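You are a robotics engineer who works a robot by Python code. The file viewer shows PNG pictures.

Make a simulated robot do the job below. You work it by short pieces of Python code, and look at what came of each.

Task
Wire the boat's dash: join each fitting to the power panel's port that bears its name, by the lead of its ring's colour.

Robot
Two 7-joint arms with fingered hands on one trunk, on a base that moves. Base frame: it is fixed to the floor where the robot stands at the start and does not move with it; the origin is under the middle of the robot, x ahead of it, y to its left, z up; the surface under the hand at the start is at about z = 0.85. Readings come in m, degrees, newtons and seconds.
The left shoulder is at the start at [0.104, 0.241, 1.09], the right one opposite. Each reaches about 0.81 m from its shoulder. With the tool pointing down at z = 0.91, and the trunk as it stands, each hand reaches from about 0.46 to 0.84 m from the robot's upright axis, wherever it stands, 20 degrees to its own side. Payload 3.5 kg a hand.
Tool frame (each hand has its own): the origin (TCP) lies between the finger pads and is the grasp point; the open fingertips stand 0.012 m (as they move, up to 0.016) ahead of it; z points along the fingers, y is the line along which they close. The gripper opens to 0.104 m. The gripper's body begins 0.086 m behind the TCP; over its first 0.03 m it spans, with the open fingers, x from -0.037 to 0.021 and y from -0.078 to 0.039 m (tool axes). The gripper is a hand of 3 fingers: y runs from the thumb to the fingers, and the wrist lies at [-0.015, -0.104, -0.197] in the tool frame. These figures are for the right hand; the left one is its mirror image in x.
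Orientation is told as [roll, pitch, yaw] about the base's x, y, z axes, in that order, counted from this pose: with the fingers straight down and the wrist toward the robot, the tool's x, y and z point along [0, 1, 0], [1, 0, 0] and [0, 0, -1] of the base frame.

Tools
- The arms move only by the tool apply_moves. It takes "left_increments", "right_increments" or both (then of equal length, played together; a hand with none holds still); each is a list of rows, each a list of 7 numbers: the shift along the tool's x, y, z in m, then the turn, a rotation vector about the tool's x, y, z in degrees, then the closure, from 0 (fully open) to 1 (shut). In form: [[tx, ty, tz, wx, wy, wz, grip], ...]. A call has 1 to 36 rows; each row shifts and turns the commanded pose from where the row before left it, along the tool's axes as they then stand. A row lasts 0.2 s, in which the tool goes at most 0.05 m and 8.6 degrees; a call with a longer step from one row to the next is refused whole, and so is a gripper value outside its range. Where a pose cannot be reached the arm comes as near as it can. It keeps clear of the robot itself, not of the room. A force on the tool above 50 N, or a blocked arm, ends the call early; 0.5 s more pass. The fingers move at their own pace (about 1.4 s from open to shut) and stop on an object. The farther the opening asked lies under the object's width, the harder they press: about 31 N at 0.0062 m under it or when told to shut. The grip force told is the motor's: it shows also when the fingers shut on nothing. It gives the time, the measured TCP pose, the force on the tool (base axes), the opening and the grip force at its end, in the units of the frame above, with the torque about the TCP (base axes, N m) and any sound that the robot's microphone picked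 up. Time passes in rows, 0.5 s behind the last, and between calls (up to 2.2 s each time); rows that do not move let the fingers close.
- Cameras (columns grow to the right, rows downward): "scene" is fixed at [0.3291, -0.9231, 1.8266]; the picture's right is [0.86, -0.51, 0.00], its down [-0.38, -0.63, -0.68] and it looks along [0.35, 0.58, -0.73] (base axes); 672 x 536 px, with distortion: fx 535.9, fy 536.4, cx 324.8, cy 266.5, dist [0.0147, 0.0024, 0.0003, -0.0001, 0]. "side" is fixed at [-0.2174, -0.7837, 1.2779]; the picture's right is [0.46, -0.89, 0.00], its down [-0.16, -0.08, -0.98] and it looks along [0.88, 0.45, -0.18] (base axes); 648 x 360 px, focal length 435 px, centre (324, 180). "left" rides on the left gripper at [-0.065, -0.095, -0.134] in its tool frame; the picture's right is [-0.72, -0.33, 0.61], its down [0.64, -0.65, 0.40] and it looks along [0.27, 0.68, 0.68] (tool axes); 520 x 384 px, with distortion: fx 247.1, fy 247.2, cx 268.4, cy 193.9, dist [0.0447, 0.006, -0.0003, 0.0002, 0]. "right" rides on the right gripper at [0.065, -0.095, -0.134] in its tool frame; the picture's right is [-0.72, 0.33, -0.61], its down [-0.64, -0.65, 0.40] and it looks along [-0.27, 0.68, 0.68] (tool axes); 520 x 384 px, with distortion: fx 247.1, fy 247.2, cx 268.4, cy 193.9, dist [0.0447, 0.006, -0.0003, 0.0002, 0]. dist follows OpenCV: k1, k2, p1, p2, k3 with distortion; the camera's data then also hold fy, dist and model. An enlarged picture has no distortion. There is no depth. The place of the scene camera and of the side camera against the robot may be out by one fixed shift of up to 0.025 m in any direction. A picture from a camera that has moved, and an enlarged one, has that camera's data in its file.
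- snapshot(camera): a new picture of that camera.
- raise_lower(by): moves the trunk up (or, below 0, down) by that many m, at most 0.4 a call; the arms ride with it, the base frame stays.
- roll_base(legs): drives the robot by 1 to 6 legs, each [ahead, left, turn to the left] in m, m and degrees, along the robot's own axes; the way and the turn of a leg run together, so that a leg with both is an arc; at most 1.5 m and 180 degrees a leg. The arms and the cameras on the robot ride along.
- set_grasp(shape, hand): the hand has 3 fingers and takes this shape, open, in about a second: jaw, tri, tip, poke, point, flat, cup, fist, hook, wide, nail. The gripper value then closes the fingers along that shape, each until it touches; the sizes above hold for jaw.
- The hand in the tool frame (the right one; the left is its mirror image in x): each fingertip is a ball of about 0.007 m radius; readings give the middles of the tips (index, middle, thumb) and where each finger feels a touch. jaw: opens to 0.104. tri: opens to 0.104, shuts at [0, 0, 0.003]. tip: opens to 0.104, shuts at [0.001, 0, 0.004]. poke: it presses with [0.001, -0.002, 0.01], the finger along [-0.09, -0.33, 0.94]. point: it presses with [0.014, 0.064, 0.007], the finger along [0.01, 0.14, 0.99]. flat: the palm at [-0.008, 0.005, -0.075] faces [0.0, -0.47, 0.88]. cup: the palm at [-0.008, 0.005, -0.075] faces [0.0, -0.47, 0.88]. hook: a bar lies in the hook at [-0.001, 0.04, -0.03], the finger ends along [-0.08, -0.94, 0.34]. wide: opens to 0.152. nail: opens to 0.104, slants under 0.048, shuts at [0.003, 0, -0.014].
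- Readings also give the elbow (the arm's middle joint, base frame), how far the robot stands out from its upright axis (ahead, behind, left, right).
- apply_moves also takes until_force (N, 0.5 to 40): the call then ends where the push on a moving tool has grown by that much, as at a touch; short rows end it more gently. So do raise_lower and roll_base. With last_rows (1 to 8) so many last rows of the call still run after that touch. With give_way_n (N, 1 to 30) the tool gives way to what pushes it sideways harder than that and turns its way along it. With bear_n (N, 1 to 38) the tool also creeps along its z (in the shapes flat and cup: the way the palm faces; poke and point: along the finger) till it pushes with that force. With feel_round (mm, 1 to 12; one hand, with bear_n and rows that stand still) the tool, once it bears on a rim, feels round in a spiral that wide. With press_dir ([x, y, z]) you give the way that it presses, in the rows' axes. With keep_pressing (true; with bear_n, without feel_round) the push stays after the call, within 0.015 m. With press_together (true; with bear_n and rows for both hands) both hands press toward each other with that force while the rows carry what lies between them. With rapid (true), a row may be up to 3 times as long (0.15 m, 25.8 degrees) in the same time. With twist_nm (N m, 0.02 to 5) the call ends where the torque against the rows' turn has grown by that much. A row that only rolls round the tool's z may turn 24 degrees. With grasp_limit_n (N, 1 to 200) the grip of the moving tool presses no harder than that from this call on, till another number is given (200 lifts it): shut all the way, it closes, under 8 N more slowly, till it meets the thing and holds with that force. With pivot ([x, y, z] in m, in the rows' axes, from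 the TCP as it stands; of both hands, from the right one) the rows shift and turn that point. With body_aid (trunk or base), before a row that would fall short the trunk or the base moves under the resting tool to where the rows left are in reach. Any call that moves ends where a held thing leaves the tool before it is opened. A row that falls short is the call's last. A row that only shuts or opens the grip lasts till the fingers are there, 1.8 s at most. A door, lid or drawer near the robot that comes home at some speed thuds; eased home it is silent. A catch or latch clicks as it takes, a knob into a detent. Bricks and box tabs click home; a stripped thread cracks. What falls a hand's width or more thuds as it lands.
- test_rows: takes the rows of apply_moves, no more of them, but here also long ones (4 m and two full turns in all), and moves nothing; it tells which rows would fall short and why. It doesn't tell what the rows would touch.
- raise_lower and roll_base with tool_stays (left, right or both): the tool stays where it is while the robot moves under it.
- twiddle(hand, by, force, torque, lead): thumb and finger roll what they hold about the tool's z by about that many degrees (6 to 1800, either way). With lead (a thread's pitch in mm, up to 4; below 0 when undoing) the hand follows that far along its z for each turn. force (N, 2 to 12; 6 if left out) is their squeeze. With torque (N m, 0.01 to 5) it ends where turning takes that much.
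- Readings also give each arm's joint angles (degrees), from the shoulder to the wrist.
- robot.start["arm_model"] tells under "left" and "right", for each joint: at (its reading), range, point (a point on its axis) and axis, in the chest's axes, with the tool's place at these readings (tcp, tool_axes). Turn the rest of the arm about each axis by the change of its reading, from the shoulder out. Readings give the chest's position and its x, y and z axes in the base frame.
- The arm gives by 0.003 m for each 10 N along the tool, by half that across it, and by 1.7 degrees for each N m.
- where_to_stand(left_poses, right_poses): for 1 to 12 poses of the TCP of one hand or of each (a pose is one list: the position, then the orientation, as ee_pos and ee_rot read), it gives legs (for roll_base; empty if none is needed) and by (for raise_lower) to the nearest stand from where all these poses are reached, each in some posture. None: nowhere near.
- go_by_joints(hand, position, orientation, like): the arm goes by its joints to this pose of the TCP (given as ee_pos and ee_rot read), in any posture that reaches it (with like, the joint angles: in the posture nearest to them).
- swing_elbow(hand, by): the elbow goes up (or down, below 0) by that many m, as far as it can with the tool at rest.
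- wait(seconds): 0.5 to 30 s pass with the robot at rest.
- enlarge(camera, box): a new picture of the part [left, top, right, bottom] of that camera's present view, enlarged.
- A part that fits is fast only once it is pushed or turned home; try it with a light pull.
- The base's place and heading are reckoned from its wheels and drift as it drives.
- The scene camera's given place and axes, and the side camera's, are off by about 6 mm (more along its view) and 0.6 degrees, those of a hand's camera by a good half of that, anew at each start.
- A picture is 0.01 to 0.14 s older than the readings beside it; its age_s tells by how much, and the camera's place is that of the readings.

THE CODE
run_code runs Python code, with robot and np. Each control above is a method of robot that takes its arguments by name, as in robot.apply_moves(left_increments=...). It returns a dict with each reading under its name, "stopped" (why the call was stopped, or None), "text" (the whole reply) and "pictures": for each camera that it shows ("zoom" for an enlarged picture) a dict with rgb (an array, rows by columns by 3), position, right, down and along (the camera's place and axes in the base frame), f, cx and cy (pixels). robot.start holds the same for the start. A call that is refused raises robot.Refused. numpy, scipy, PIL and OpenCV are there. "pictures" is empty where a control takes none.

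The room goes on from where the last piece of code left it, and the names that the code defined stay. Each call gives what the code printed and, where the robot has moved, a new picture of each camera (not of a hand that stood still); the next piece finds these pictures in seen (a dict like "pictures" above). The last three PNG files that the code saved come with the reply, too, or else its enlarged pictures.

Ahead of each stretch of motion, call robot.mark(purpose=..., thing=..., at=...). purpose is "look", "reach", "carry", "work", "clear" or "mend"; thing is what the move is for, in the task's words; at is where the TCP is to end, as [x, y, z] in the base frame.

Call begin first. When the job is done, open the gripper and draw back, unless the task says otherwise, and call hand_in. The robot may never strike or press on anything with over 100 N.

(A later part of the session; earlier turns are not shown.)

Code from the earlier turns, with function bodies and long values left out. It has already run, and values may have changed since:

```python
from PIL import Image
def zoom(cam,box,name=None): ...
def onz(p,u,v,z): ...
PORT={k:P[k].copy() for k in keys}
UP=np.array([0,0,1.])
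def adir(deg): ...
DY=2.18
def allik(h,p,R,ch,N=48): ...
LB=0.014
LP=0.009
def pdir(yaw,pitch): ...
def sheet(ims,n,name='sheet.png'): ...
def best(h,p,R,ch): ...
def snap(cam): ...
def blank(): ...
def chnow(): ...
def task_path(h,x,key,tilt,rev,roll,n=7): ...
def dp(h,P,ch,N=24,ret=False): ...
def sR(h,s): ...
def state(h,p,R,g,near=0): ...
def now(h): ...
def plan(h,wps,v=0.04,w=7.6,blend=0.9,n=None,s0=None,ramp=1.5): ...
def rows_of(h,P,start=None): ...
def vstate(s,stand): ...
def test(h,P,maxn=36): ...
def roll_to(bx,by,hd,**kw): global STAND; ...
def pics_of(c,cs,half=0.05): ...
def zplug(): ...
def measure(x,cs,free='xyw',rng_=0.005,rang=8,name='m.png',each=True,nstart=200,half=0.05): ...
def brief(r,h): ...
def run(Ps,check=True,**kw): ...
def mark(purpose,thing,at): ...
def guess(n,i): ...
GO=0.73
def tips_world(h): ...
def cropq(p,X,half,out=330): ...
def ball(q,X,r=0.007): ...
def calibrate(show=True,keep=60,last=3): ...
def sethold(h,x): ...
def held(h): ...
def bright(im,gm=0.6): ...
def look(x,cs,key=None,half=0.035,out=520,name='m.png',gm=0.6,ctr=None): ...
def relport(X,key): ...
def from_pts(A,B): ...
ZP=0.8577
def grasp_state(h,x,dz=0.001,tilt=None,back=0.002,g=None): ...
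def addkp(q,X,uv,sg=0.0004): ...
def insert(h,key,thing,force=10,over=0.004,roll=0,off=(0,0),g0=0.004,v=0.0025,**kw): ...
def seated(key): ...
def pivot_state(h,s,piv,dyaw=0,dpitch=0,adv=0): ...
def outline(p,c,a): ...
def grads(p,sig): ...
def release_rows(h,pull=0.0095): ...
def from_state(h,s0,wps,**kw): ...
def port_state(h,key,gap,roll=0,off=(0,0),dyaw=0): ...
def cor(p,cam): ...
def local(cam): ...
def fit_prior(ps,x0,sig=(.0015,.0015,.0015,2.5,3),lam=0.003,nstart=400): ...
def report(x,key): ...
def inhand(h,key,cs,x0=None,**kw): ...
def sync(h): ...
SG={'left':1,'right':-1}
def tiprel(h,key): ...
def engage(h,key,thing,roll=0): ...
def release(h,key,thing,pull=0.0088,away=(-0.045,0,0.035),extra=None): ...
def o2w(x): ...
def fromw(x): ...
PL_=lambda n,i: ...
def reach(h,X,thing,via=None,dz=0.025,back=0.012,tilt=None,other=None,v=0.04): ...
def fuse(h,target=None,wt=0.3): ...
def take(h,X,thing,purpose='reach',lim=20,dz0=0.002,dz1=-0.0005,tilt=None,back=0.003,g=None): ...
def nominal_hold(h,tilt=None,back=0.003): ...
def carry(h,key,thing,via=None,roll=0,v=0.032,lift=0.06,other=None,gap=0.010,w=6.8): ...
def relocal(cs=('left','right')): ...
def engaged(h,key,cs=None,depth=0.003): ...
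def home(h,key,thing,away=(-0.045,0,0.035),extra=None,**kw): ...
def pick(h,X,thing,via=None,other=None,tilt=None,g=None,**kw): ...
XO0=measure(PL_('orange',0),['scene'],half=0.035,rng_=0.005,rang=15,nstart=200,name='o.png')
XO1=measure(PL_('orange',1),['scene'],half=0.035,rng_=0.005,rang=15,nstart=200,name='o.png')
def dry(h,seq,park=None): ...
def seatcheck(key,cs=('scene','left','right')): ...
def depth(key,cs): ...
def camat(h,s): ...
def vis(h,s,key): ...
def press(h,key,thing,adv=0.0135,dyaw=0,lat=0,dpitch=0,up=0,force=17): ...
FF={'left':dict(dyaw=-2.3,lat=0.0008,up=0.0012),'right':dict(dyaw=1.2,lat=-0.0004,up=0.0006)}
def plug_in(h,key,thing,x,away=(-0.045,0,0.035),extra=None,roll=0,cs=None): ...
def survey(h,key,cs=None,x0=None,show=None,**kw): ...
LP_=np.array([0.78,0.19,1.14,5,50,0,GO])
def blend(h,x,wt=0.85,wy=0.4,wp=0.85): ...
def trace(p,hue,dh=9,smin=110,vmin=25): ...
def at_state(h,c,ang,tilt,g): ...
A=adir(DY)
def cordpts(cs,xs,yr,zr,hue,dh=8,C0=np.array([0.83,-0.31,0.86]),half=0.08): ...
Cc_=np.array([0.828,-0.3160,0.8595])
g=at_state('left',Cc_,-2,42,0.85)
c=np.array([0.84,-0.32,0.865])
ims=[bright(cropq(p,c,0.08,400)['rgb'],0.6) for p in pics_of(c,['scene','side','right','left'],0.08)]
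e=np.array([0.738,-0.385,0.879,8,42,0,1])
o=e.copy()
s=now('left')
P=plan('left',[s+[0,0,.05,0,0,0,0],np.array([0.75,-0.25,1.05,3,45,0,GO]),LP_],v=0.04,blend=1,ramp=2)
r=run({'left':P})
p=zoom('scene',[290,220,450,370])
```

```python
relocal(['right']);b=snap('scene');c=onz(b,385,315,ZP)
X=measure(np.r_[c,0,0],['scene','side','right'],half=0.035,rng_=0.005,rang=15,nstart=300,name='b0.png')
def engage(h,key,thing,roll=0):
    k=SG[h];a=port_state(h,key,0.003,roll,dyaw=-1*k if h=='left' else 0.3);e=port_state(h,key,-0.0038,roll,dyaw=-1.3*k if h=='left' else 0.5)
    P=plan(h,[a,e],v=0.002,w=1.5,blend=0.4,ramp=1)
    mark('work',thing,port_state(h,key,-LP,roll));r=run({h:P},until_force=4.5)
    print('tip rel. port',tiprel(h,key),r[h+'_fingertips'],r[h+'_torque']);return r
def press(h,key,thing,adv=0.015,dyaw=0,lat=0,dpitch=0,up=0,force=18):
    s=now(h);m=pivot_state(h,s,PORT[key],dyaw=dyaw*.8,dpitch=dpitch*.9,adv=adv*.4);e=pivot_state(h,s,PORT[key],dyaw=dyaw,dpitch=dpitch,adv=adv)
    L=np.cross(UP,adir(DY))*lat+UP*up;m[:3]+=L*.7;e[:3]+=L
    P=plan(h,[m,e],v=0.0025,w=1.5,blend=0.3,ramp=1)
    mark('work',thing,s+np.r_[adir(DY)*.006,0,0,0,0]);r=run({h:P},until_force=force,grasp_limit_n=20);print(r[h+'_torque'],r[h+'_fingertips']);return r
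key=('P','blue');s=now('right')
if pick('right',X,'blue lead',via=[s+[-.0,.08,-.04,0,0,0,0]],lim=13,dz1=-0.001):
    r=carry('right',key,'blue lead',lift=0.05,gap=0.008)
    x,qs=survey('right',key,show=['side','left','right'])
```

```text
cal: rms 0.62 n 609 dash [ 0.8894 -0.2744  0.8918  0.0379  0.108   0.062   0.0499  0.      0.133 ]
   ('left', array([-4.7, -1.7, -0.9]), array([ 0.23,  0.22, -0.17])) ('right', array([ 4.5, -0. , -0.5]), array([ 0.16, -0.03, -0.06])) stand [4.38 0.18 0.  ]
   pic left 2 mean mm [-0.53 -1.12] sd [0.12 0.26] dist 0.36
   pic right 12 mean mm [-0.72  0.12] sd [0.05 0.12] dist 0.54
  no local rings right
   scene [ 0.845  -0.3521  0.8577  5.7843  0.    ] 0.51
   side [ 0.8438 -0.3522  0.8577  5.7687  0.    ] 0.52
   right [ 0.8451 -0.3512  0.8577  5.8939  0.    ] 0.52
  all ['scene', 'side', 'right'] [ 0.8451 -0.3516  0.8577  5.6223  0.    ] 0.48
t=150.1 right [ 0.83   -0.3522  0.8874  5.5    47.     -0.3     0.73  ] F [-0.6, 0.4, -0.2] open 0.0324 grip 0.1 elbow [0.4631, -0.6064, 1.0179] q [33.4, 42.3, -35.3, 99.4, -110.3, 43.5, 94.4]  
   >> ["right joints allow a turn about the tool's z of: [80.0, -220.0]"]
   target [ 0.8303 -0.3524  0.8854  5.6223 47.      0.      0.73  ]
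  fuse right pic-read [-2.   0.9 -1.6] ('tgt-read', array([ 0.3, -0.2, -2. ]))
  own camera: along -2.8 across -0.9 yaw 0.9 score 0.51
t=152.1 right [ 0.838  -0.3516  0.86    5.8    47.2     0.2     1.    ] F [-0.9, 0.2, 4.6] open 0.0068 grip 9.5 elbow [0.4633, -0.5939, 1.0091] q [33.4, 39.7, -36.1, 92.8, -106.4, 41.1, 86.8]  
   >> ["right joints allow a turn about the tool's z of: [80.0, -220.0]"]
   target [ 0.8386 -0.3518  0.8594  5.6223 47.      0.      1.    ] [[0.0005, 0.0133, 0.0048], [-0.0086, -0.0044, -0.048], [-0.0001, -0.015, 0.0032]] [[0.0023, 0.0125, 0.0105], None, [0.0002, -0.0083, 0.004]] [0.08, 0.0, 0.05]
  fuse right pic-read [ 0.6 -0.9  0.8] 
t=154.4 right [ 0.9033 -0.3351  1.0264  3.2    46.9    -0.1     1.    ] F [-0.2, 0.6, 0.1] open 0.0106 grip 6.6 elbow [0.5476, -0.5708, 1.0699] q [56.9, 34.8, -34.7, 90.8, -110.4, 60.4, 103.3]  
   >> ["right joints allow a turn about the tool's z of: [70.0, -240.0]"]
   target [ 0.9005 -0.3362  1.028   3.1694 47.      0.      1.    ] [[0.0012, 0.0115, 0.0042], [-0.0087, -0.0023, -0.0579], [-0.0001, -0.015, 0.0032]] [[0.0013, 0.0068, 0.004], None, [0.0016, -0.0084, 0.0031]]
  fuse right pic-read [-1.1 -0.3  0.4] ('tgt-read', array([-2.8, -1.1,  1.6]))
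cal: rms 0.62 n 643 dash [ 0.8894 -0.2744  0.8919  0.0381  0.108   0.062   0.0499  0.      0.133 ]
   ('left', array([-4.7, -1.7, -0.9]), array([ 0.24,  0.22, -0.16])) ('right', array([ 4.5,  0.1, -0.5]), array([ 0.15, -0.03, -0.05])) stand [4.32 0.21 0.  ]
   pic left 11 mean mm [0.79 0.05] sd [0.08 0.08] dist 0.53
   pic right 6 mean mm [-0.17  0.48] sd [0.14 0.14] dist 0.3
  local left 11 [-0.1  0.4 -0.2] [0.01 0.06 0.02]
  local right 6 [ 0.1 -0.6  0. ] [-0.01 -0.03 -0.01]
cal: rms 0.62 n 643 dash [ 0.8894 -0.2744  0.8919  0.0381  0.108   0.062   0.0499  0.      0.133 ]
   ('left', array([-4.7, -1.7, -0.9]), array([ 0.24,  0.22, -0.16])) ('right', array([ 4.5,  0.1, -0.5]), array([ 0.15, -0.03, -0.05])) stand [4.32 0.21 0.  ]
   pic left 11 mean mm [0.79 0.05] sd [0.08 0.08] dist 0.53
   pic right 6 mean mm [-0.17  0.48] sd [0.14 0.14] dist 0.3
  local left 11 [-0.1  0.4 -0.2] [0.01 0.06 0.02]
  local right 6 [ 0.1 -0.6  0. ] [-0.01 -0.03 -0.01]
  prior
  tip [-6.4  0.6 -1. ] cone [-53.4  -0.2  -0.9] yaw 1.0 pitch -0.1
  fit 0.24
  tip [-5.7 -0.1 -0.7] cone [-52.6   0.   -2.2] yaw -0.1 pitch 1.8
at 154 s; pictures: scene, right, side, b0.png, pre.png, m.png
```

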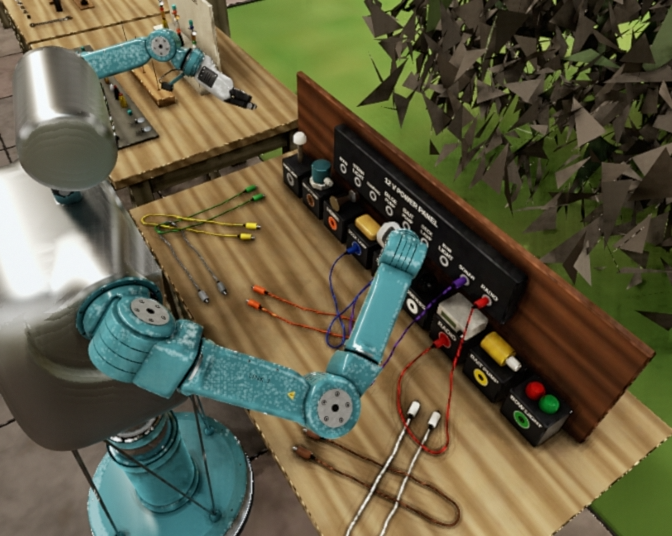

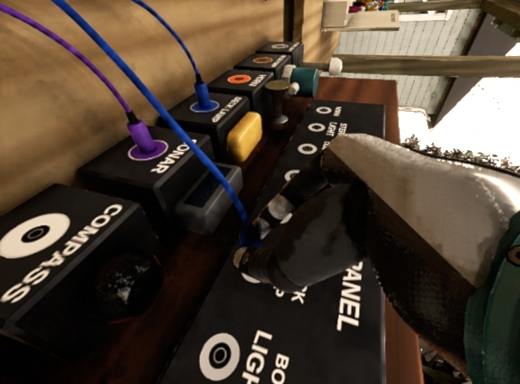

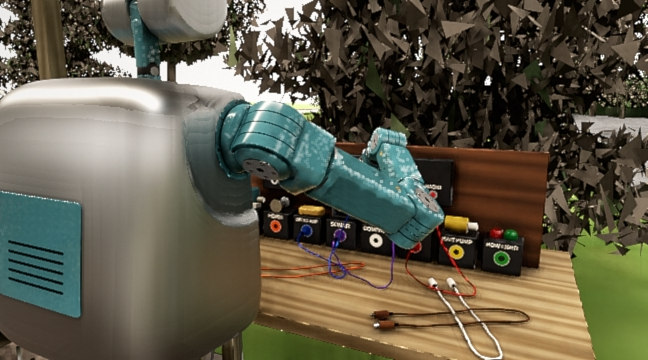

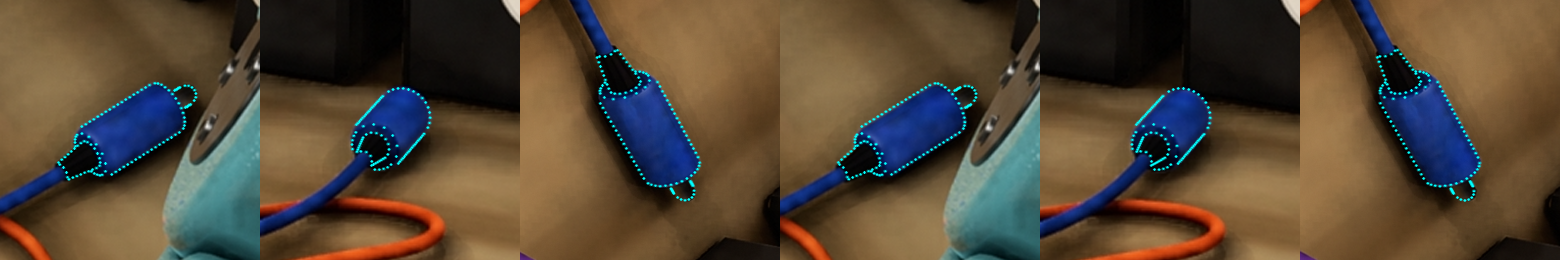

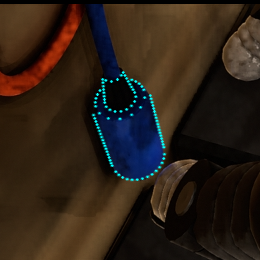

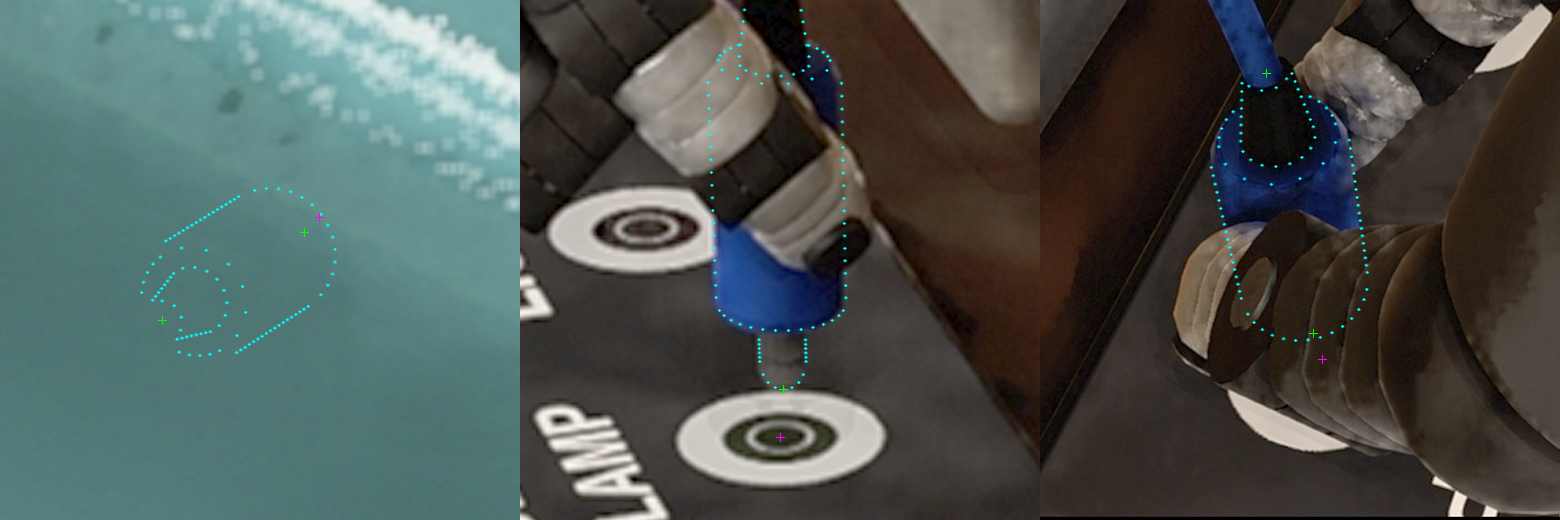

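```python
def engaged(h,key,cs=None,depth=0.0025):
    x0=seated(key);x0[:3]-=adir(DY)*(LP-depth);return survey(h,key,cs,x0=x0,sig=(.002,.0013,.0013,2.5,2.5))
def plug_in(h,key,thing,x,away=(-0.045,0,0.035),extra=None,roll=0,cs=None):
    x=blend(h,x);report(x,key);sethold(h,x)
    r=engage(h,key,thing,roll)
    if r['stopped'] and 'left the tool' in r['stopped']: print('LOST');return False
    y,qs=engaged(h,key,cs);tp=relport(y[:3]+pdir(y[3],y[4])*(LB+LP),key)
    if np.hypot(tp[1],tp[2])>1.4 or tp[0]<1.2 or abs(y[4])>5 or abs(y[3]-DY)>5: print('NOT SURE');return False
    f=FF[h];cy=float(np.clip(-0.6*(y[3]-DY),-3,3));cp=float(np.clip(-0.7*y[4],-3,3))
    return home(h,key,thing,dyaw=f['dyaw']+cy,dpitch=cp,lat=f['lat'],up=f['up'],away=away,extra=extra)
_cal=calibrate
def calibrate(show=False,**kw): return _cal(show=show,**kw)
fuse('right')
ok=plug_in('right',key,'blue lead',x,away=(-0.08,0.0,0.04))
if ok: relocal();depth(key,['left','right']);seatcheck(key,['scene','left','right'])
```

```text
fuse right pic-read [ 0.   0.1 -0.3] 
  tip [-5.8  0.  -0.8] cone [-52.7  -0.4  -2. ] yaw 0.6 pitch 1.5
t=156.0 right [ 0.9098 -0.3359  1.0254  3.4    45.4     0.      1.    ] F [-1.7, 0.0, -0.4] open 0.0101 grip 6.0 elbow [0.5559, -0.5616, 1.0731] q [58.8, 33.5, -35.1, 87.2, -109.3, 61.7, 102.2]  
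   >> ["right joints allow a turn about the tool's z of: [60.0, -240.0]"]
tip rel. port [ 1.9 -0.6 -3. ] [[0.0008, 0.0108, 0.0039], [-0.0087, -0.0023, -0.0579], [0.0011, -0.0114, 0.0026]] [0.0, 0.03, 0.04]
  no local rings left
  no local rings right
  local left 10 [-0.1  0.3 -0.2] [0.01 0.05 0.02]
  local right 5 [-0.3  0.   0.6] [ 0.06 -0.02  0.  ]
  prior
  tip [2.5 0.1 0.1] cone [-44.5   0.1   0.1] yaw 0.0 pitch 0.0
  fit 0.27
  tip [ 1.3 -0.2 -0.1] cone [-45.7   0.4  -2.5] yaw -0.7 pitch 3.0
t=159.1 right [ 0.9209 -0.3369  1.0283  4.8    43.     -0.1     1.    ] F [-10.7, -0.6, 0.4] open 0.0082 grip 20.0 elbow [0.5682, -0.5525, 1.0872] q [62.4, 31.2, -35.6, 80.4, -106.2, 64.4, 98.4]  
   >> ["right joints allow a turn about the tool's z of: [70.0, -240.0]", 'heard: snap']
[0.0, 0.06, 0.06] [[0.0008, 0.0108, 0.0039], [-0.0087, -0.0023, -0.0579], [0.003, -0.0107, 0.0025]]
t=161.7 right [ 0.84   -0.3424  1.0696  4.8    43.1    -0.1     0.73  ] F [0.4, -0.6, -0.5] open 0.0273 grip 0.1 elbow [0.5344, -0.6023, 1.0853] q [57.1, 41.7, -32.0, 105.5, -106.4, 68.9, 114.7]  
   >> ["right joints allow a turn about the tool's z of: [70.0, -250.0]"]
  fuse right pic-read [-0.2 -0.1 -0. ] 
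  local left 10 [-0.   0.4 -0.3] [-0.01  0.05  0.01]
  local right 7 [-0.1  0.1 -0.1] [-0.11 -0.07 -0.03]
('P', 'blue') ['left', 'right'] 0.44  tip [ 8.9 -0.1  0.3] cone [-38.1   0.9  -0.1] yaw -1.2 pitch 0.4
at 162 s; pictures: scene, right, side, m.png, seat.png
```

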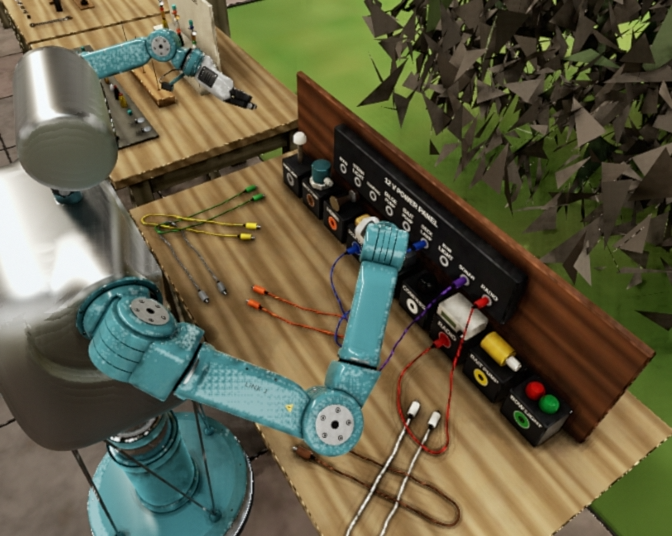

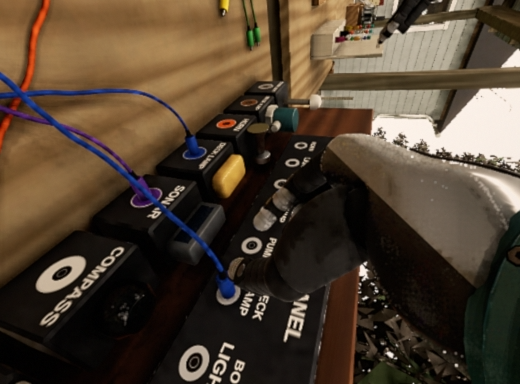

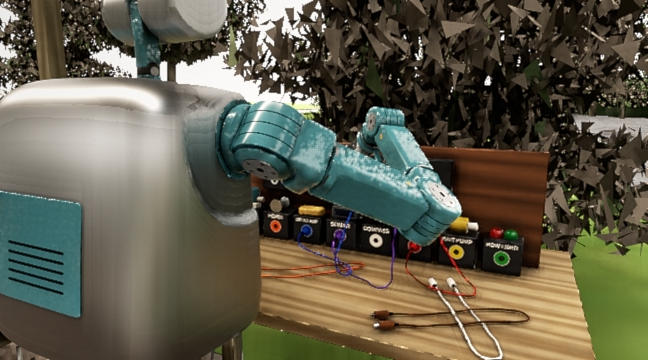

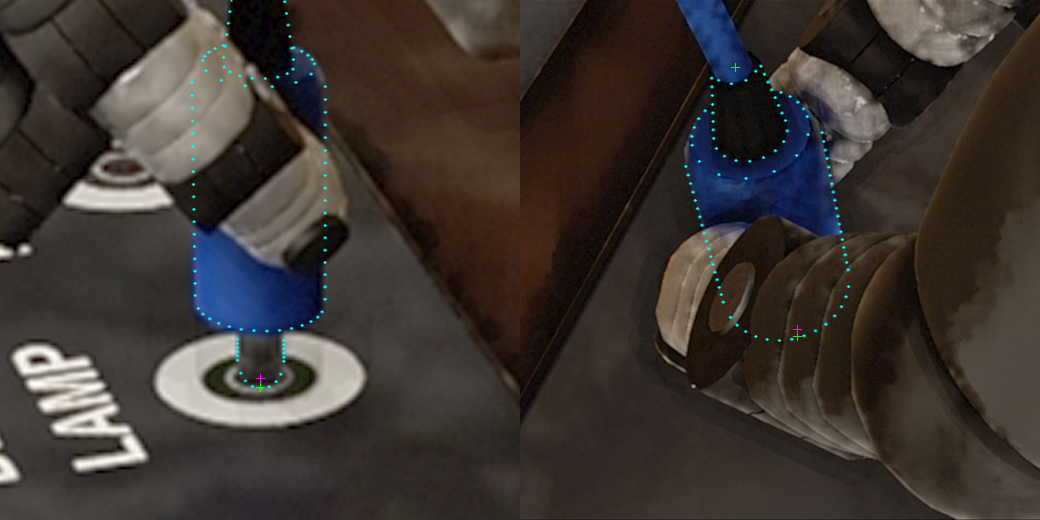

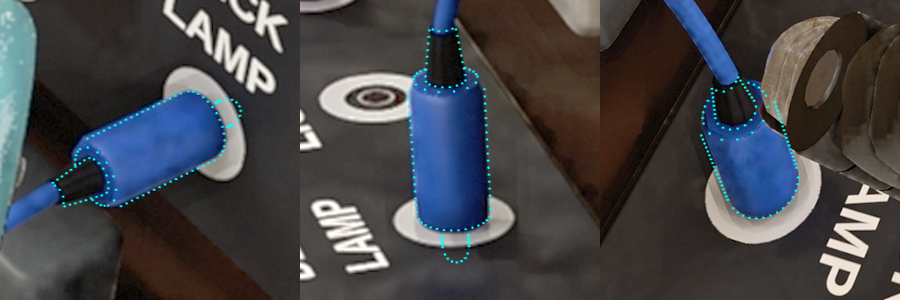

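```python
XO0=measure(XO0,['scene'],half=0.035,rng_=0.006,rang=15,nstart=300,name='o0.png');XO1=measure(XO1,['scene'],half=0.035,rng_=0.006,rang=15,nstart=300,name='o1.png')
nominal_hold('right')
for k in(('F','orange'),('P','orange')):
    for ro in(0,12,22):
        e=port_state('right',k,-0.015,ro);print(k,ro,best('right',e[:3],sR('right',e),chnow()))
for X in(XO0,XO1):
    for tl in(47,40):
        for dz in(0,0.06):
            e=grasp_state('right',X,dz=dz,tilt=tl);print(tl,dz,best('right',e[:3],sR('right',e),chnow()))
p=zoom('side',[250,180,440,320]);Image.fromarray(p['rgb']).save('s2.png')
```

```text
all ['scene'] [  0.6257  -0.1394   0.8577 122.8294   0.    ] 0.5
  all ['scene'] [  0.5959  -0.1728   0.8577 118.5003   0.    ] 0.47
('F', 'orange') 0  28 q[ 74   6 -91  71  33 -30 -16] el[ 0.61 -0.41  1.1 ] cl0.39
('F', 'orange') 12  33 q[ 71  10 -90  72  21 -18  -2] el[ 0.6  -0.43  1.08] cl0.40
('F', 'orange') 22  35 q[ 67  12 -88  71  -6  -9  27] el[ 0.59 -0.45  1.07] cl0.40
('P', 'orange') 0  20 q[ 92  -3 -90  58  63 -33 -34] el[ 0.63 -0.37  1.19] cl0.38
('P', 'orange') 12  25 q[ 89   3 -90  63  58 -22 -24] el[ 0.63 -0.4   1.17] cl0.39
('P', 'orange') 22  28 q[ 86   6 -91  65  47 -12 -10] el[ 0.63 -0.41  1.16] cl0.40
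47 0  22 q[  85   -1 -119   50  -31   92   -8] el[ 0.62 -0.38  1.14] cl0.38
47 0.06  24 q[  95    2 -121   61  -24   91   -5] el[ 0.63 -0.4   1.19] cl0.37
40 0  22 q[  85    0 -113   55  -41   91    1] el[ 0.62 -0.38  1.14] cl0.38
40 0.06  24 q[  96    1 -119   64  -29   89    3] el[ 0.63 -0.39  1.2 ] cl0.37
47 0  32 q[  84   13 -113   72  -38   83    0] el[ 0.62 -0.45  1.14] cl0.35
47 0.06  32 q[  93   16 -114   80  -32   82    4] el[ 0.63 -0.47  1.19] cl0.34
40 0  32 q[  85   13 -111   75  -44   82    9] el[ 0.62 -0.45  1.14] cl0.35
40 0.06  32 q[  94   15 -111   82  -38   82   13] el[ 0.63 -0.46  1.19] cl0.34
at 162 s; pictures: o0.png, o1.png, s2.png
```

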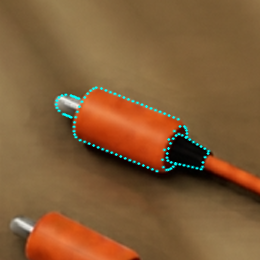

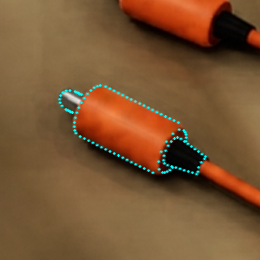

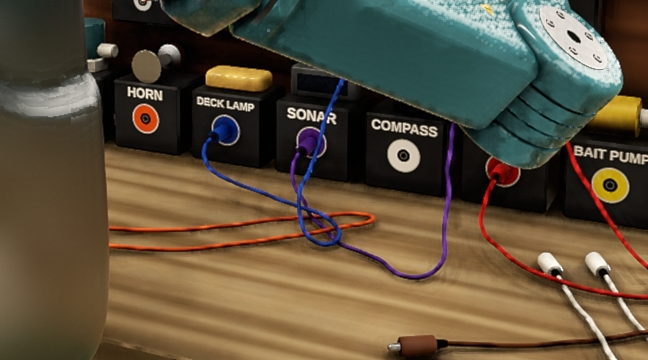

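```python
def dry(h,seq,park=None,tilt=None):
    W=[]
    for X,key,ro in seq:
        nominal_hold(h,tilt);g=grasp_state(h,X,tilt=tilt);e=port_state(h,key,-0.016,ro)
        W+=[g+[0,0,.06,0,0,0,0],g,g+[0,0,.06,0,0,0,0],e+np.r_[-adir(DY)*.08,0,0,0,0],e,e+np.r_[-adir(DY)*.06+UP*.04,0,0,0,0]]
    P=plan(h,W,blend=0,v=0.06,w=11);P=P[np.unique(np.round(np.linspace(0,len(P)-1,min(36,len(P)))).astype(int))];kw={h+'_increments':rows_of(h,P)}
    if park is not None:
        o='left' if h=='right' else 'right';kw[o+'_increments']=rows_of(o,[park]*len(P))
    try: return robot.test_rows(**kw)['text'].split('fingertips')[0]
    except Exception as e: return str(e)
for ro in(0,12,22):
    print(ro,dry('right',[(XO0,('F','orange'),ro)],tilt=45),dry('right',[(XO1,('P','orange'),ro)],tilt=45),dry('right',[(XO0,('F','orange'),ro),(XO1,('P','orange'),ro)],tilt=45))
for k in(('F','orange'),('P','orange')):
    e=port_state('right',k,-0.015,10);Q,mg,E,cl=allik('right',e[:3],sR('right',e),chnow(),36)
    for q,m,el in zip(Q,mg,E):
        if m>0 and 0.95<el[2]<1.2: print(k,q.round(),round(m),el.round(2))
```

```text
0 every row is in reach
right  every row is in reach
right  every row is in reach
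right 
12 every row is in reach
right  every row is in reach
right  every row is in reach
right 
22 every row is in reach
right  every row is in reach
right  every row is in reach
right 
('F', 'orange') [  72.    9.  -89.   71. -148.   20.  169.] 3 [ 0.61 -0.43  1.09]
('F', 'orange') [  66.    9.  -80.   71. -144.   24.  155.] 17 [ 0.59 -0.43  1.06]
('F', 'orange') [  61.    7.  -71.   71. -142.   27.  144.] 22 [ 0.58 -0.42  1.04]
('F', 'orange') [  55.    5.  -62.   71. -141.   31.  135.] 23 [ 0.57 -0.41  1.03]
('F', 'orange') [  51.    2.  -54.   71. -142.   35.  126.] 22 [ 0.55 -0.4   1.01]
('F', 'orange') [  46.   -2.  -45.   71. -144.   39.  118.] 20 [ 0.54 -0.38  1.  ]
('F', 'orange') [  43.   -6.  -37.   71. -146.   42.  110.] 17 [ 0.52 -0.37  0.99]
('F', 'orange') [  40.  -10.  -29.   71. -148.   45.  103.] 13 [ 0.51 -0.35  0.98]
('F', 'orange') [  37.  -16.  -22.   71. -151.   48.   96.] 7 [ 0.5  -0.32  0.98]
('F', 'orange') [  35.  -21.  -14.   71. -155.   51.   89.] 2 [ 0.48 -0.3   0.98]
('F', 'orange') [  97.   -1. -133.   71.  154.   18.  -90.] 10 [ 0.63 -0.38  1.2 ]
('F', 'orange') [  88.    6. -116.   71.   -2.  -15.   48.] 29 [ 0.63 -0.41  1.16]
('F', 'orange') [  83.    8. -107.   71.   12.  -16.   26.] 31 [ 0.62 -0.42  1.13]
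('F', 'orange') [ 77.   9. -98.  71.  24. -18.   5.] 32 [ 0.61 -0.43  1.11]
('F', 'orange') [ 72.   9. -89.  71.  32. -20. -11.] 32 [ 0.61 -0.43  1.09]
('F', 'orange') [ 66.   9. -80.  71.  36. -24. -25.] 32 [ 0.59 -0.43  1.06]
('F', 'orange') [ 61.   7. -71.  71.  38. -27. -36.] 30 [ 0.58 -0.42  1.04]
('F', 'orange') [ 55.   5. -62.  71.  39. -31. -45.] 28 [ 0.57 -0.41  1.03]
('F', 'orange') [ 51.   2. -54.  71.  38. -35. -54.] 25 [ 0.55 -0.4   1.01]
('F', 'orange') [ 46.  -2. -45.  71.  36. -39. -62.] 21 [ 0.54 -0.38  1.  ]
('F', 'orange') [ 43.  -6. -37.  71.  34. -42. -70.] 17 [ 0.52 -0.37  0.99]
('F', 'orange') [ 40. -10. -29.  71.  32. -45. -77.] 13 [ 0.51 -0.35  0.98]
('F', 'orange') [ 37. -16. -22.  71.  29. -48. -84.] 7 [ 0.5  -0.32  0.98]
('F', 'orange') [ 35. -21. -14.  71.  25. -51. -91.] 2 [ 0.48 -0.3   0.98]
('F', 'orange') [  97.   -1. -133.   71.  -26.  -18.   90.] 14 [ 0.63 -0.38  1.2 ]
('F', 'orange') [  93.    3. -125.   71.  -15.  -16.   71.] 22 [ 0.63 -0.4   1.18]
('P', 'orange') [  94.    1.  -98.   61. -111.   20.  154.] 18 [ 0.63 -0.39  1.2 ]
('P', 'orange') [  89.    2.  -89.   61. -114.   25.  149.] 23 [ 0.63 -0.39  1.18]
('P', 'orange') [  85.    1.  -81.   61. -118.   30.  144.] 24 [ 0.63 -0.39  1.16]
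('P', 'orange') [  80.   -0.  -72.   61. -123.   34.  139.] 23 [ 0.62 -0.38  1.14]
('P', 'orange') [  75.   -2.  -63.   61. -127.   38.  134.] 21 [ 0.61 -0.37  1.12]
('P', 'orange') [  71.   -4.  -55.   61. -132.   42.  128.] 19 [ 0.61 -0.36  1.1 ]
('P', 'orange') [  68.   -7.  -46.   61. -137.   46.  123.] 16 [ 0.6  -0.35  1.09]
('P', 'orange') [  64.  -11.  -38.   61. -141.   50.  118.] 12 [ 0.59 -0.34  1.08]
('P', 'orange') [  61.  -15.  -30.   61. -147.   53.  113.] 8 [ 0.58 -0.32  1.07]
('P', 'orange') [  59.  -19.  -22.   61. -152.   55.  107.] 4 [ 0.57 -0.3   1.07]
('P', 'orange') [ 94.   1. -98.  61.  69. -20. -26.] 24 [ 0.63 -0.39  1.2 ]
('P', 'orange') [ 89.   2. -89.  61.  66. -25. -31.] 25 [ 0.63 -0.39  1.18]
('P', 'orange') [ 85.   1. -81.  61.  62. -30. -36.] 24 [ 0.63 -0.39  1.16]
('P', 'orange') [ 80.  -0. -72.  61.  57. -34. -41.] 23 [ 0.62 -0.38  1.14]
('P', 'orange') [ 75.  -2. -63.  61.  53. -38. -46.] 21 [ 0.61 -0.37  1.12]
('P', 'orange') [ 71.  -4. -55.  61.  48. -42. -52.] 19 [ 0.61 -0.36  1.1 ]
('P', 'orange') [ 68.  -7. -46.  61.  43. -46. -57.] 16 [ 0.6  -0.35  1.09]
('P', 'orange') [ 64. -11. -38.  61.  38. -50. -62.] 12 [ 0.59 -0.34  1.08]
('P', 'orange') [ 61. -15. -30.  61.  33. -53. -67.] 8 [ 0.58 -0.32  1.07]
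('P', 'orange') [ 59. -19. -22.  61.  28. -55. -73.] 4 [ 0.57 -0.3   1.07]
at 162 s; pictures: scene, side
```

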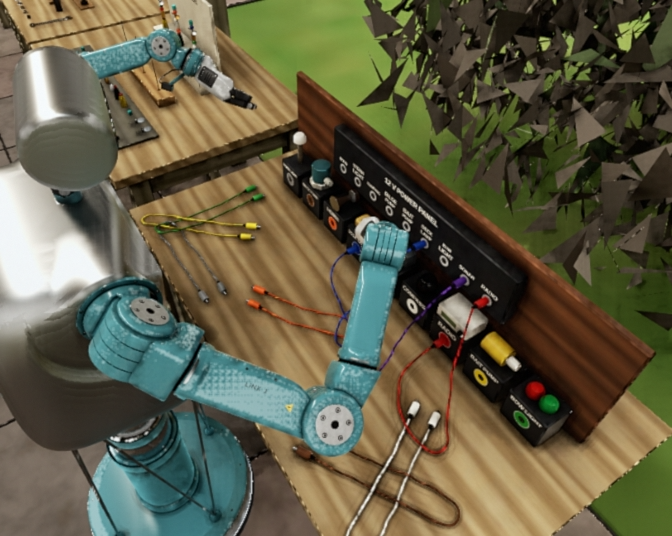

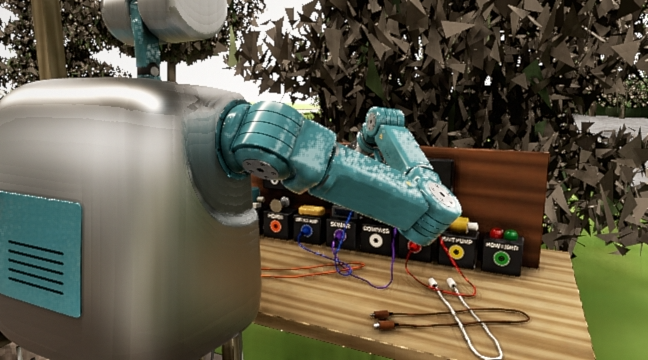

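```python
key=('F','orange');s=now('right')
if pick('right',XO0,'orange lead',via=[np.array([0.72,-0.26,1.03,65,45,0,GO])],tilt=45,lim=13,dz1=-0.001):
    r=carry('right',key,'orange lead',lift=0.06,gap=0.008,roll=8)
    x,qs=survey('right',key,show=['scene','left','right'])
```

```text
t=165.8 right [  0.6327  -0.1489   0.8847 122.7     45.1     -0.2      0.73  ] F [-0.5, -0.3, 0.4] open 0.0276 grip 0.0 elbow [0.6069, -0.4042, 1.0942] q [73.1, 4.4, -84.4, 55.5, -61.5, 104.4, 7.4]  
   >> ["right joints allow a turn about the tool's z of: [240.0, -310.0]"]
   target [  0.6331  -0.152    0.8855 122.8294  45.       0.       0.73  ]
  fuse right pic-read [-1.1  1.2 -0.8] ('tgt-read', array([ 0.4, -3.1,  0.8]))
  own camera: along -0.2 across -0.5 yaw 0.1 score 0.61
t=167.9 right [  0.6293  -0.1443   0.8608 122.7     45.2     -0.1      1.    ] F [-0.5, -0.4, 4.2] open 0.0091 grip 12.9 elbow [0.6022, -0.3941, 1.0846] q [71.1, 2.2, -85.5, 51.3, -63.1, 103.6, 4.2]  
   >> ["right joints allow a turn about the tool's z of: [240.0, -310.0]"]
   target [  0.6283  -0.1445   0.8595 122.8294  45.       0.       1.    ] [[0.0007, 0.0124, 0.0043], [-0.0088, -0.0032, -0.0476], [0.0001, -0.0127, 0.0034]] [[0.0025, 0.0097, 0.0083], None, [0.0, -0.0069, 0.0032]] [-0.02, 0.06, 0.01]
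  fuse right pic-read [-0.8  1.  -1.2] 
t=173.0 right [ 0.8406 -0.0608  0.8937  3.5    45.1     7.9     1.    ] F [0.4, 0.1, -0.8] open 0.0084 grip 6.0 elbow [0.5729, -0.431, 1.0308] q [57.5, 8.5, -68.8, 77.9, -146.2, 32.9, 144.5]  
   >> ["right joints allow a turn about the tool's z of: [10.0, -100.0]"]
   target [ 0.8402 -0.0609  0.895   3.1728 45.      7.9827  1.    ] [[0.0002, 0.0125, 0.0053], [-0.0079, -0.0018, -0.0592], [0.0016, -0.0131, 0.0038]] [[0.0007, 0.0071, 0.0056], None, [0.0016, -0.0081, 0.0043]]
  fuse right pic-read [-1.3  0.5 -0.4] ('tgt-read', array([-0.4, -0.1,  1.3]))
  no local rings left
  no local rings right
  local left 9 [-0.1  0.3 -0.2] [0.   0.03 0.02]
  local right 2 [-0.2 -0.3  0.5] [-0.02 -0.08 -0.03]
  prior
  tip [-8.2  0.3 -1. ] cone [-55.2  -0.6  -1.1] yaw 1.2 pitch 0.1
  fit 0.30
  tip [-8.8 -0.1 -2. ] cone [-55.8   0.9  -3.4] yaw -1.2 pitch 1.8
at 175 s; pictures: scene, right, side, pre.png, m.png
```

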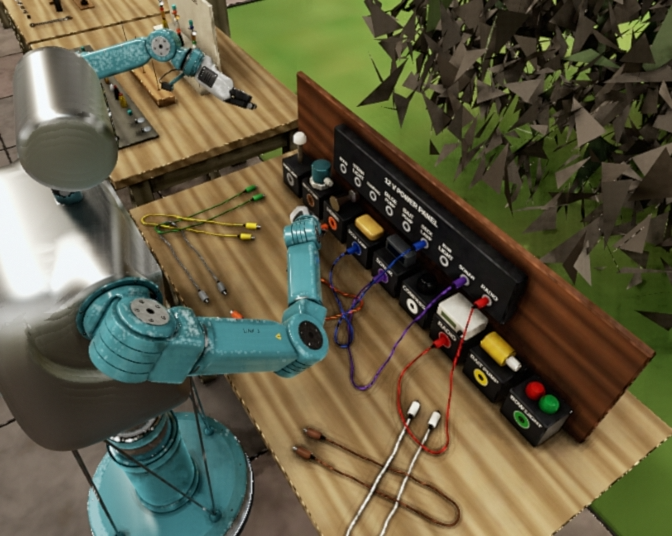

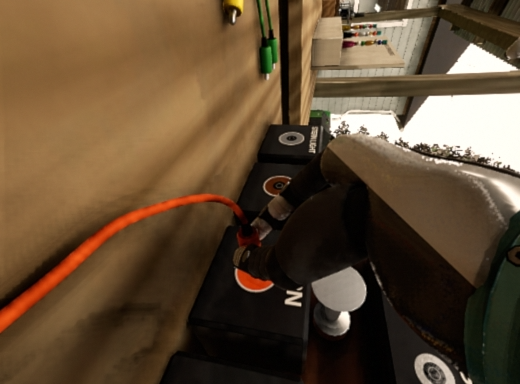

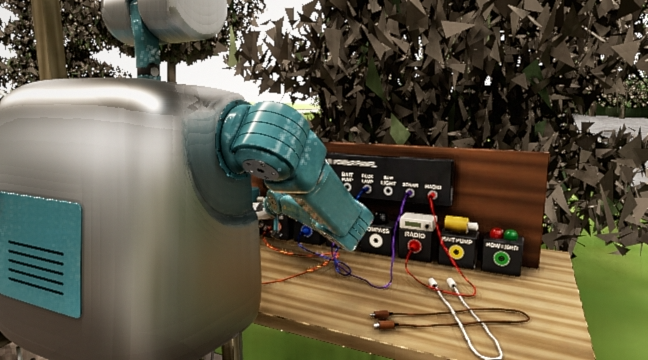

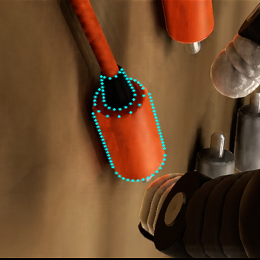

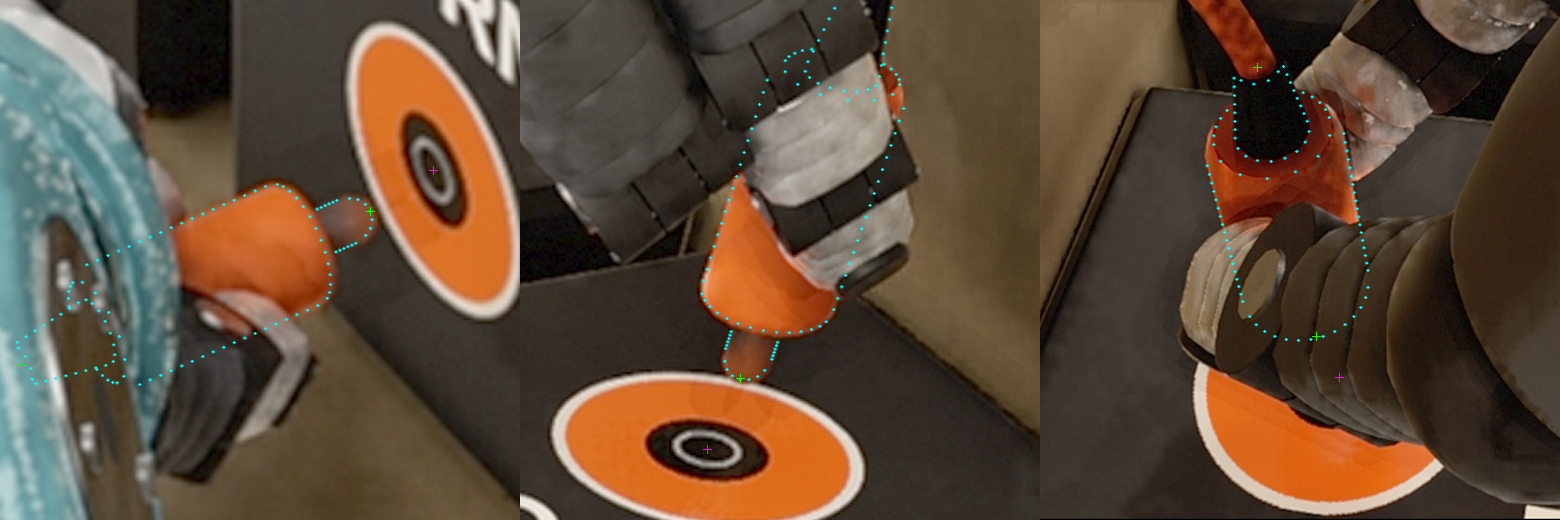

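```python
fuse('right')
ok=plug_in('right',key,'orange lead',x,away=(-0.04,0.0,0.045),extra=[np.array([0.75,-0.13,1.0,45,45,0,GO])],roll=8,cs=['scene','left','right'])
if ok: relocal();depth(key,['left','right']);seatcheck(key,['scene','left','right'])
```

```text
fuse right pic-read [-0.9  0.2 -0.7] 
  tip [-8.8 -0.  -1.9] cone [-55.8  -0.2  -3.1] yaw 0.2 pitch 1.5
t=176.8 right [ 0.8508 -0.0595  0.8961  3.3    43.6     7.8     1.    ] F [-2.2, 0.0, 0.7] open 0.0095 grip 10.7 elbow [0.5766, -0.4248, 1.0411] q [60.2, 7.4, -69.5, 74.0, -140.2, 32.3, 141.4]  
   >> ["right joints allow a turn about the tool's z of: [20.0, -80.0]"]
tip rel. port [ 2.4  0.7 -0.1] [[0.0012, 0.0112, 0.004], [-0.0079, -0.0018, -0.0592], [0.0016, -0.0131, 0.0038]] [0.0, 0.02, -0.03]
  local left 9 [-0.   0.4 -0.3] [-0.01  0.03  0.01]
  local right 2 [-0.  -0.1  0.5] [ 0.09 -0.04  0.03]
  local left 9 [-0.   0.4 -0.3] [-0.01  0.03  0.01]
  local right 2 [-0.  -0.1  0.5] [ 0.09 -0.04  0.03]
  prior
  tip [2.5 0.  0. ] cone [-44.5   0.    0. ] yaw -0.0 pitch 0.0
  fit 0.25
  tip [1.4 0.2 0.1] cone [-45.6   0.8  -0.9] yaw -0.7 pitch 1.2
t=178.6 right [ 0.8615 -0.0591  0.8987  4.9    42.4     7.8     1.    ] F [-14.0, -3.6, 0.4] open 0.0095 grip 19.7 elbow [0.5886, -0.4189, 1.0584] q [63.5, 6.8, -71.6, 69.1, -129.6, 30.0, 134.2]  
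   >> ["right joints allow a turn about the tool's z of: [30.0, -70.0]", 'heard: snap']
[-0.04, 0.05, -0.01] [[0.0029, 0.0104, 0.0044], [-0.0079, -0.0018, -0.0592], [0.0035, -0.0124, 0.0016]]
t=181.9 right [ 0.7557 -0.1337  0.9993 45.3    45.4    -0.1     0.73  ] F [0.8, -0.4, 0.2] open 0.0308 grip 0.1 elbow [0.5926, -0.535, 1.1095] q [72.9, 29.0, -69.7, 96.3, -80.3, 51.4, 84.3]  
   >> ["right joints allow a turn about the tool's z of: [100.0, -220.0]"]
  fuse right pic-read [-1.4 -0.2 -2.2] 
  no local rings left
  local right 1 [0.2 0.1 0.4] [ 0.09 -0.05 -0.03]
('F', 'orange') ['left', 'right'] 0.42  tip [ 8.9 -0.5  0.1] cone [-38.1  -0.3   0.3] yaw -0.3 pitch -0.1
at 182 s; pictures: scene, right, side, m.png, seat.png
```

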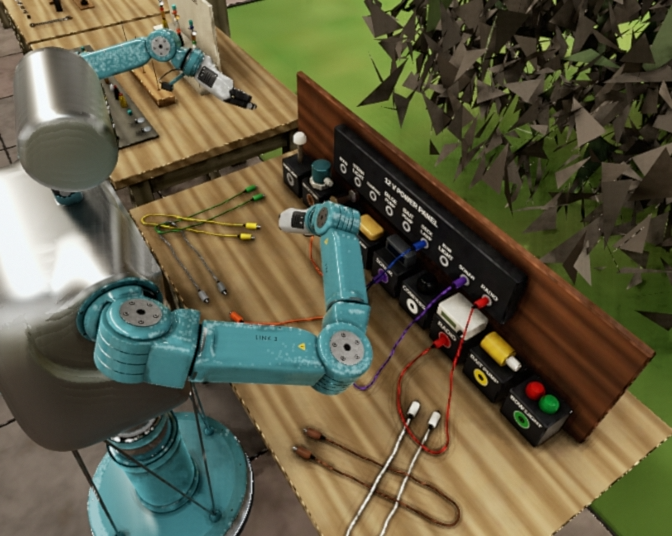

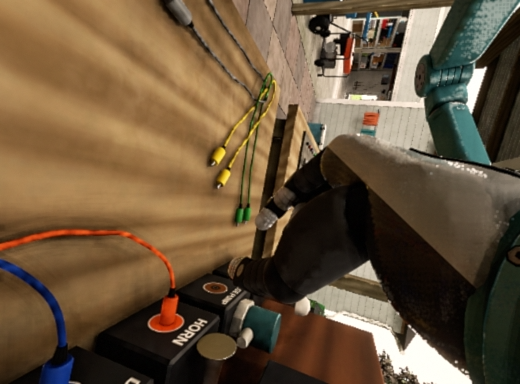

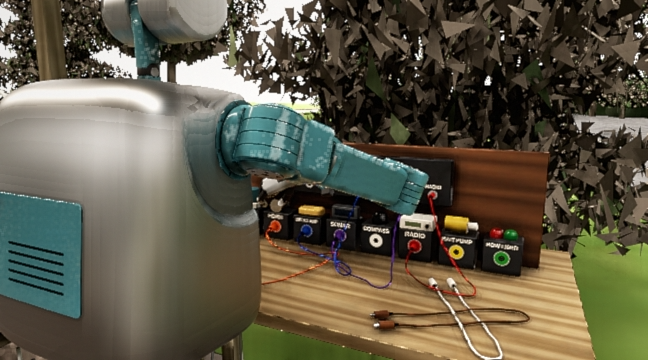

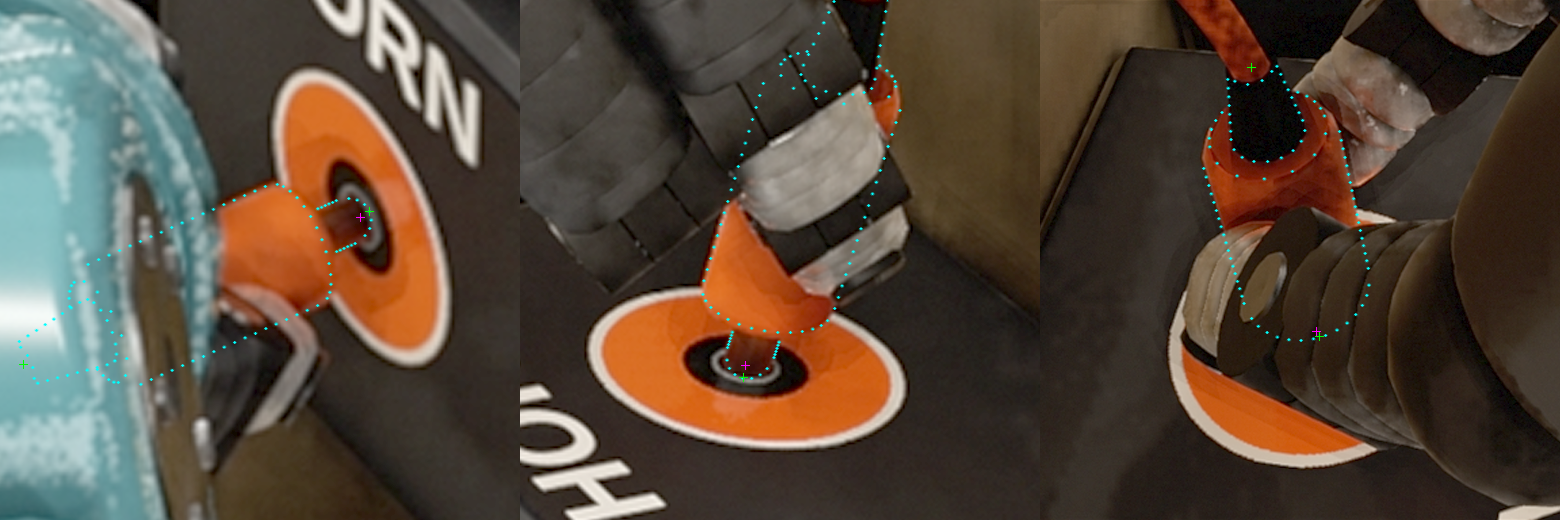

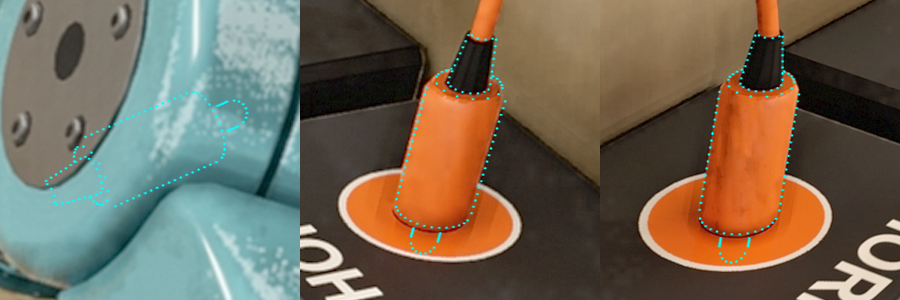

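```python
b=snap('scene');c=onz(b,236,317,ZP);print(c)
XO1=measure(np.r_[c,115,0],['scene'],half=0.035,rng_=0.006,rang=30,nstart=600,name='o1.png')
p=zoom('scene',[190,260,400,400]);Image.fromarray(p['rgb']).save('s.png')
print(dry('right',[(XO1,('P','orange'),15)],tilt=45))
```

```text
[ 0.5443 -0.1856  0.8577]
  all ['scene'] [  0.5441  -0.1873   0.8577 108.3076   0.    ] 0.44
every row is in reach
right
at 182 s; pictures: scene, side, o1.png, s.png
```

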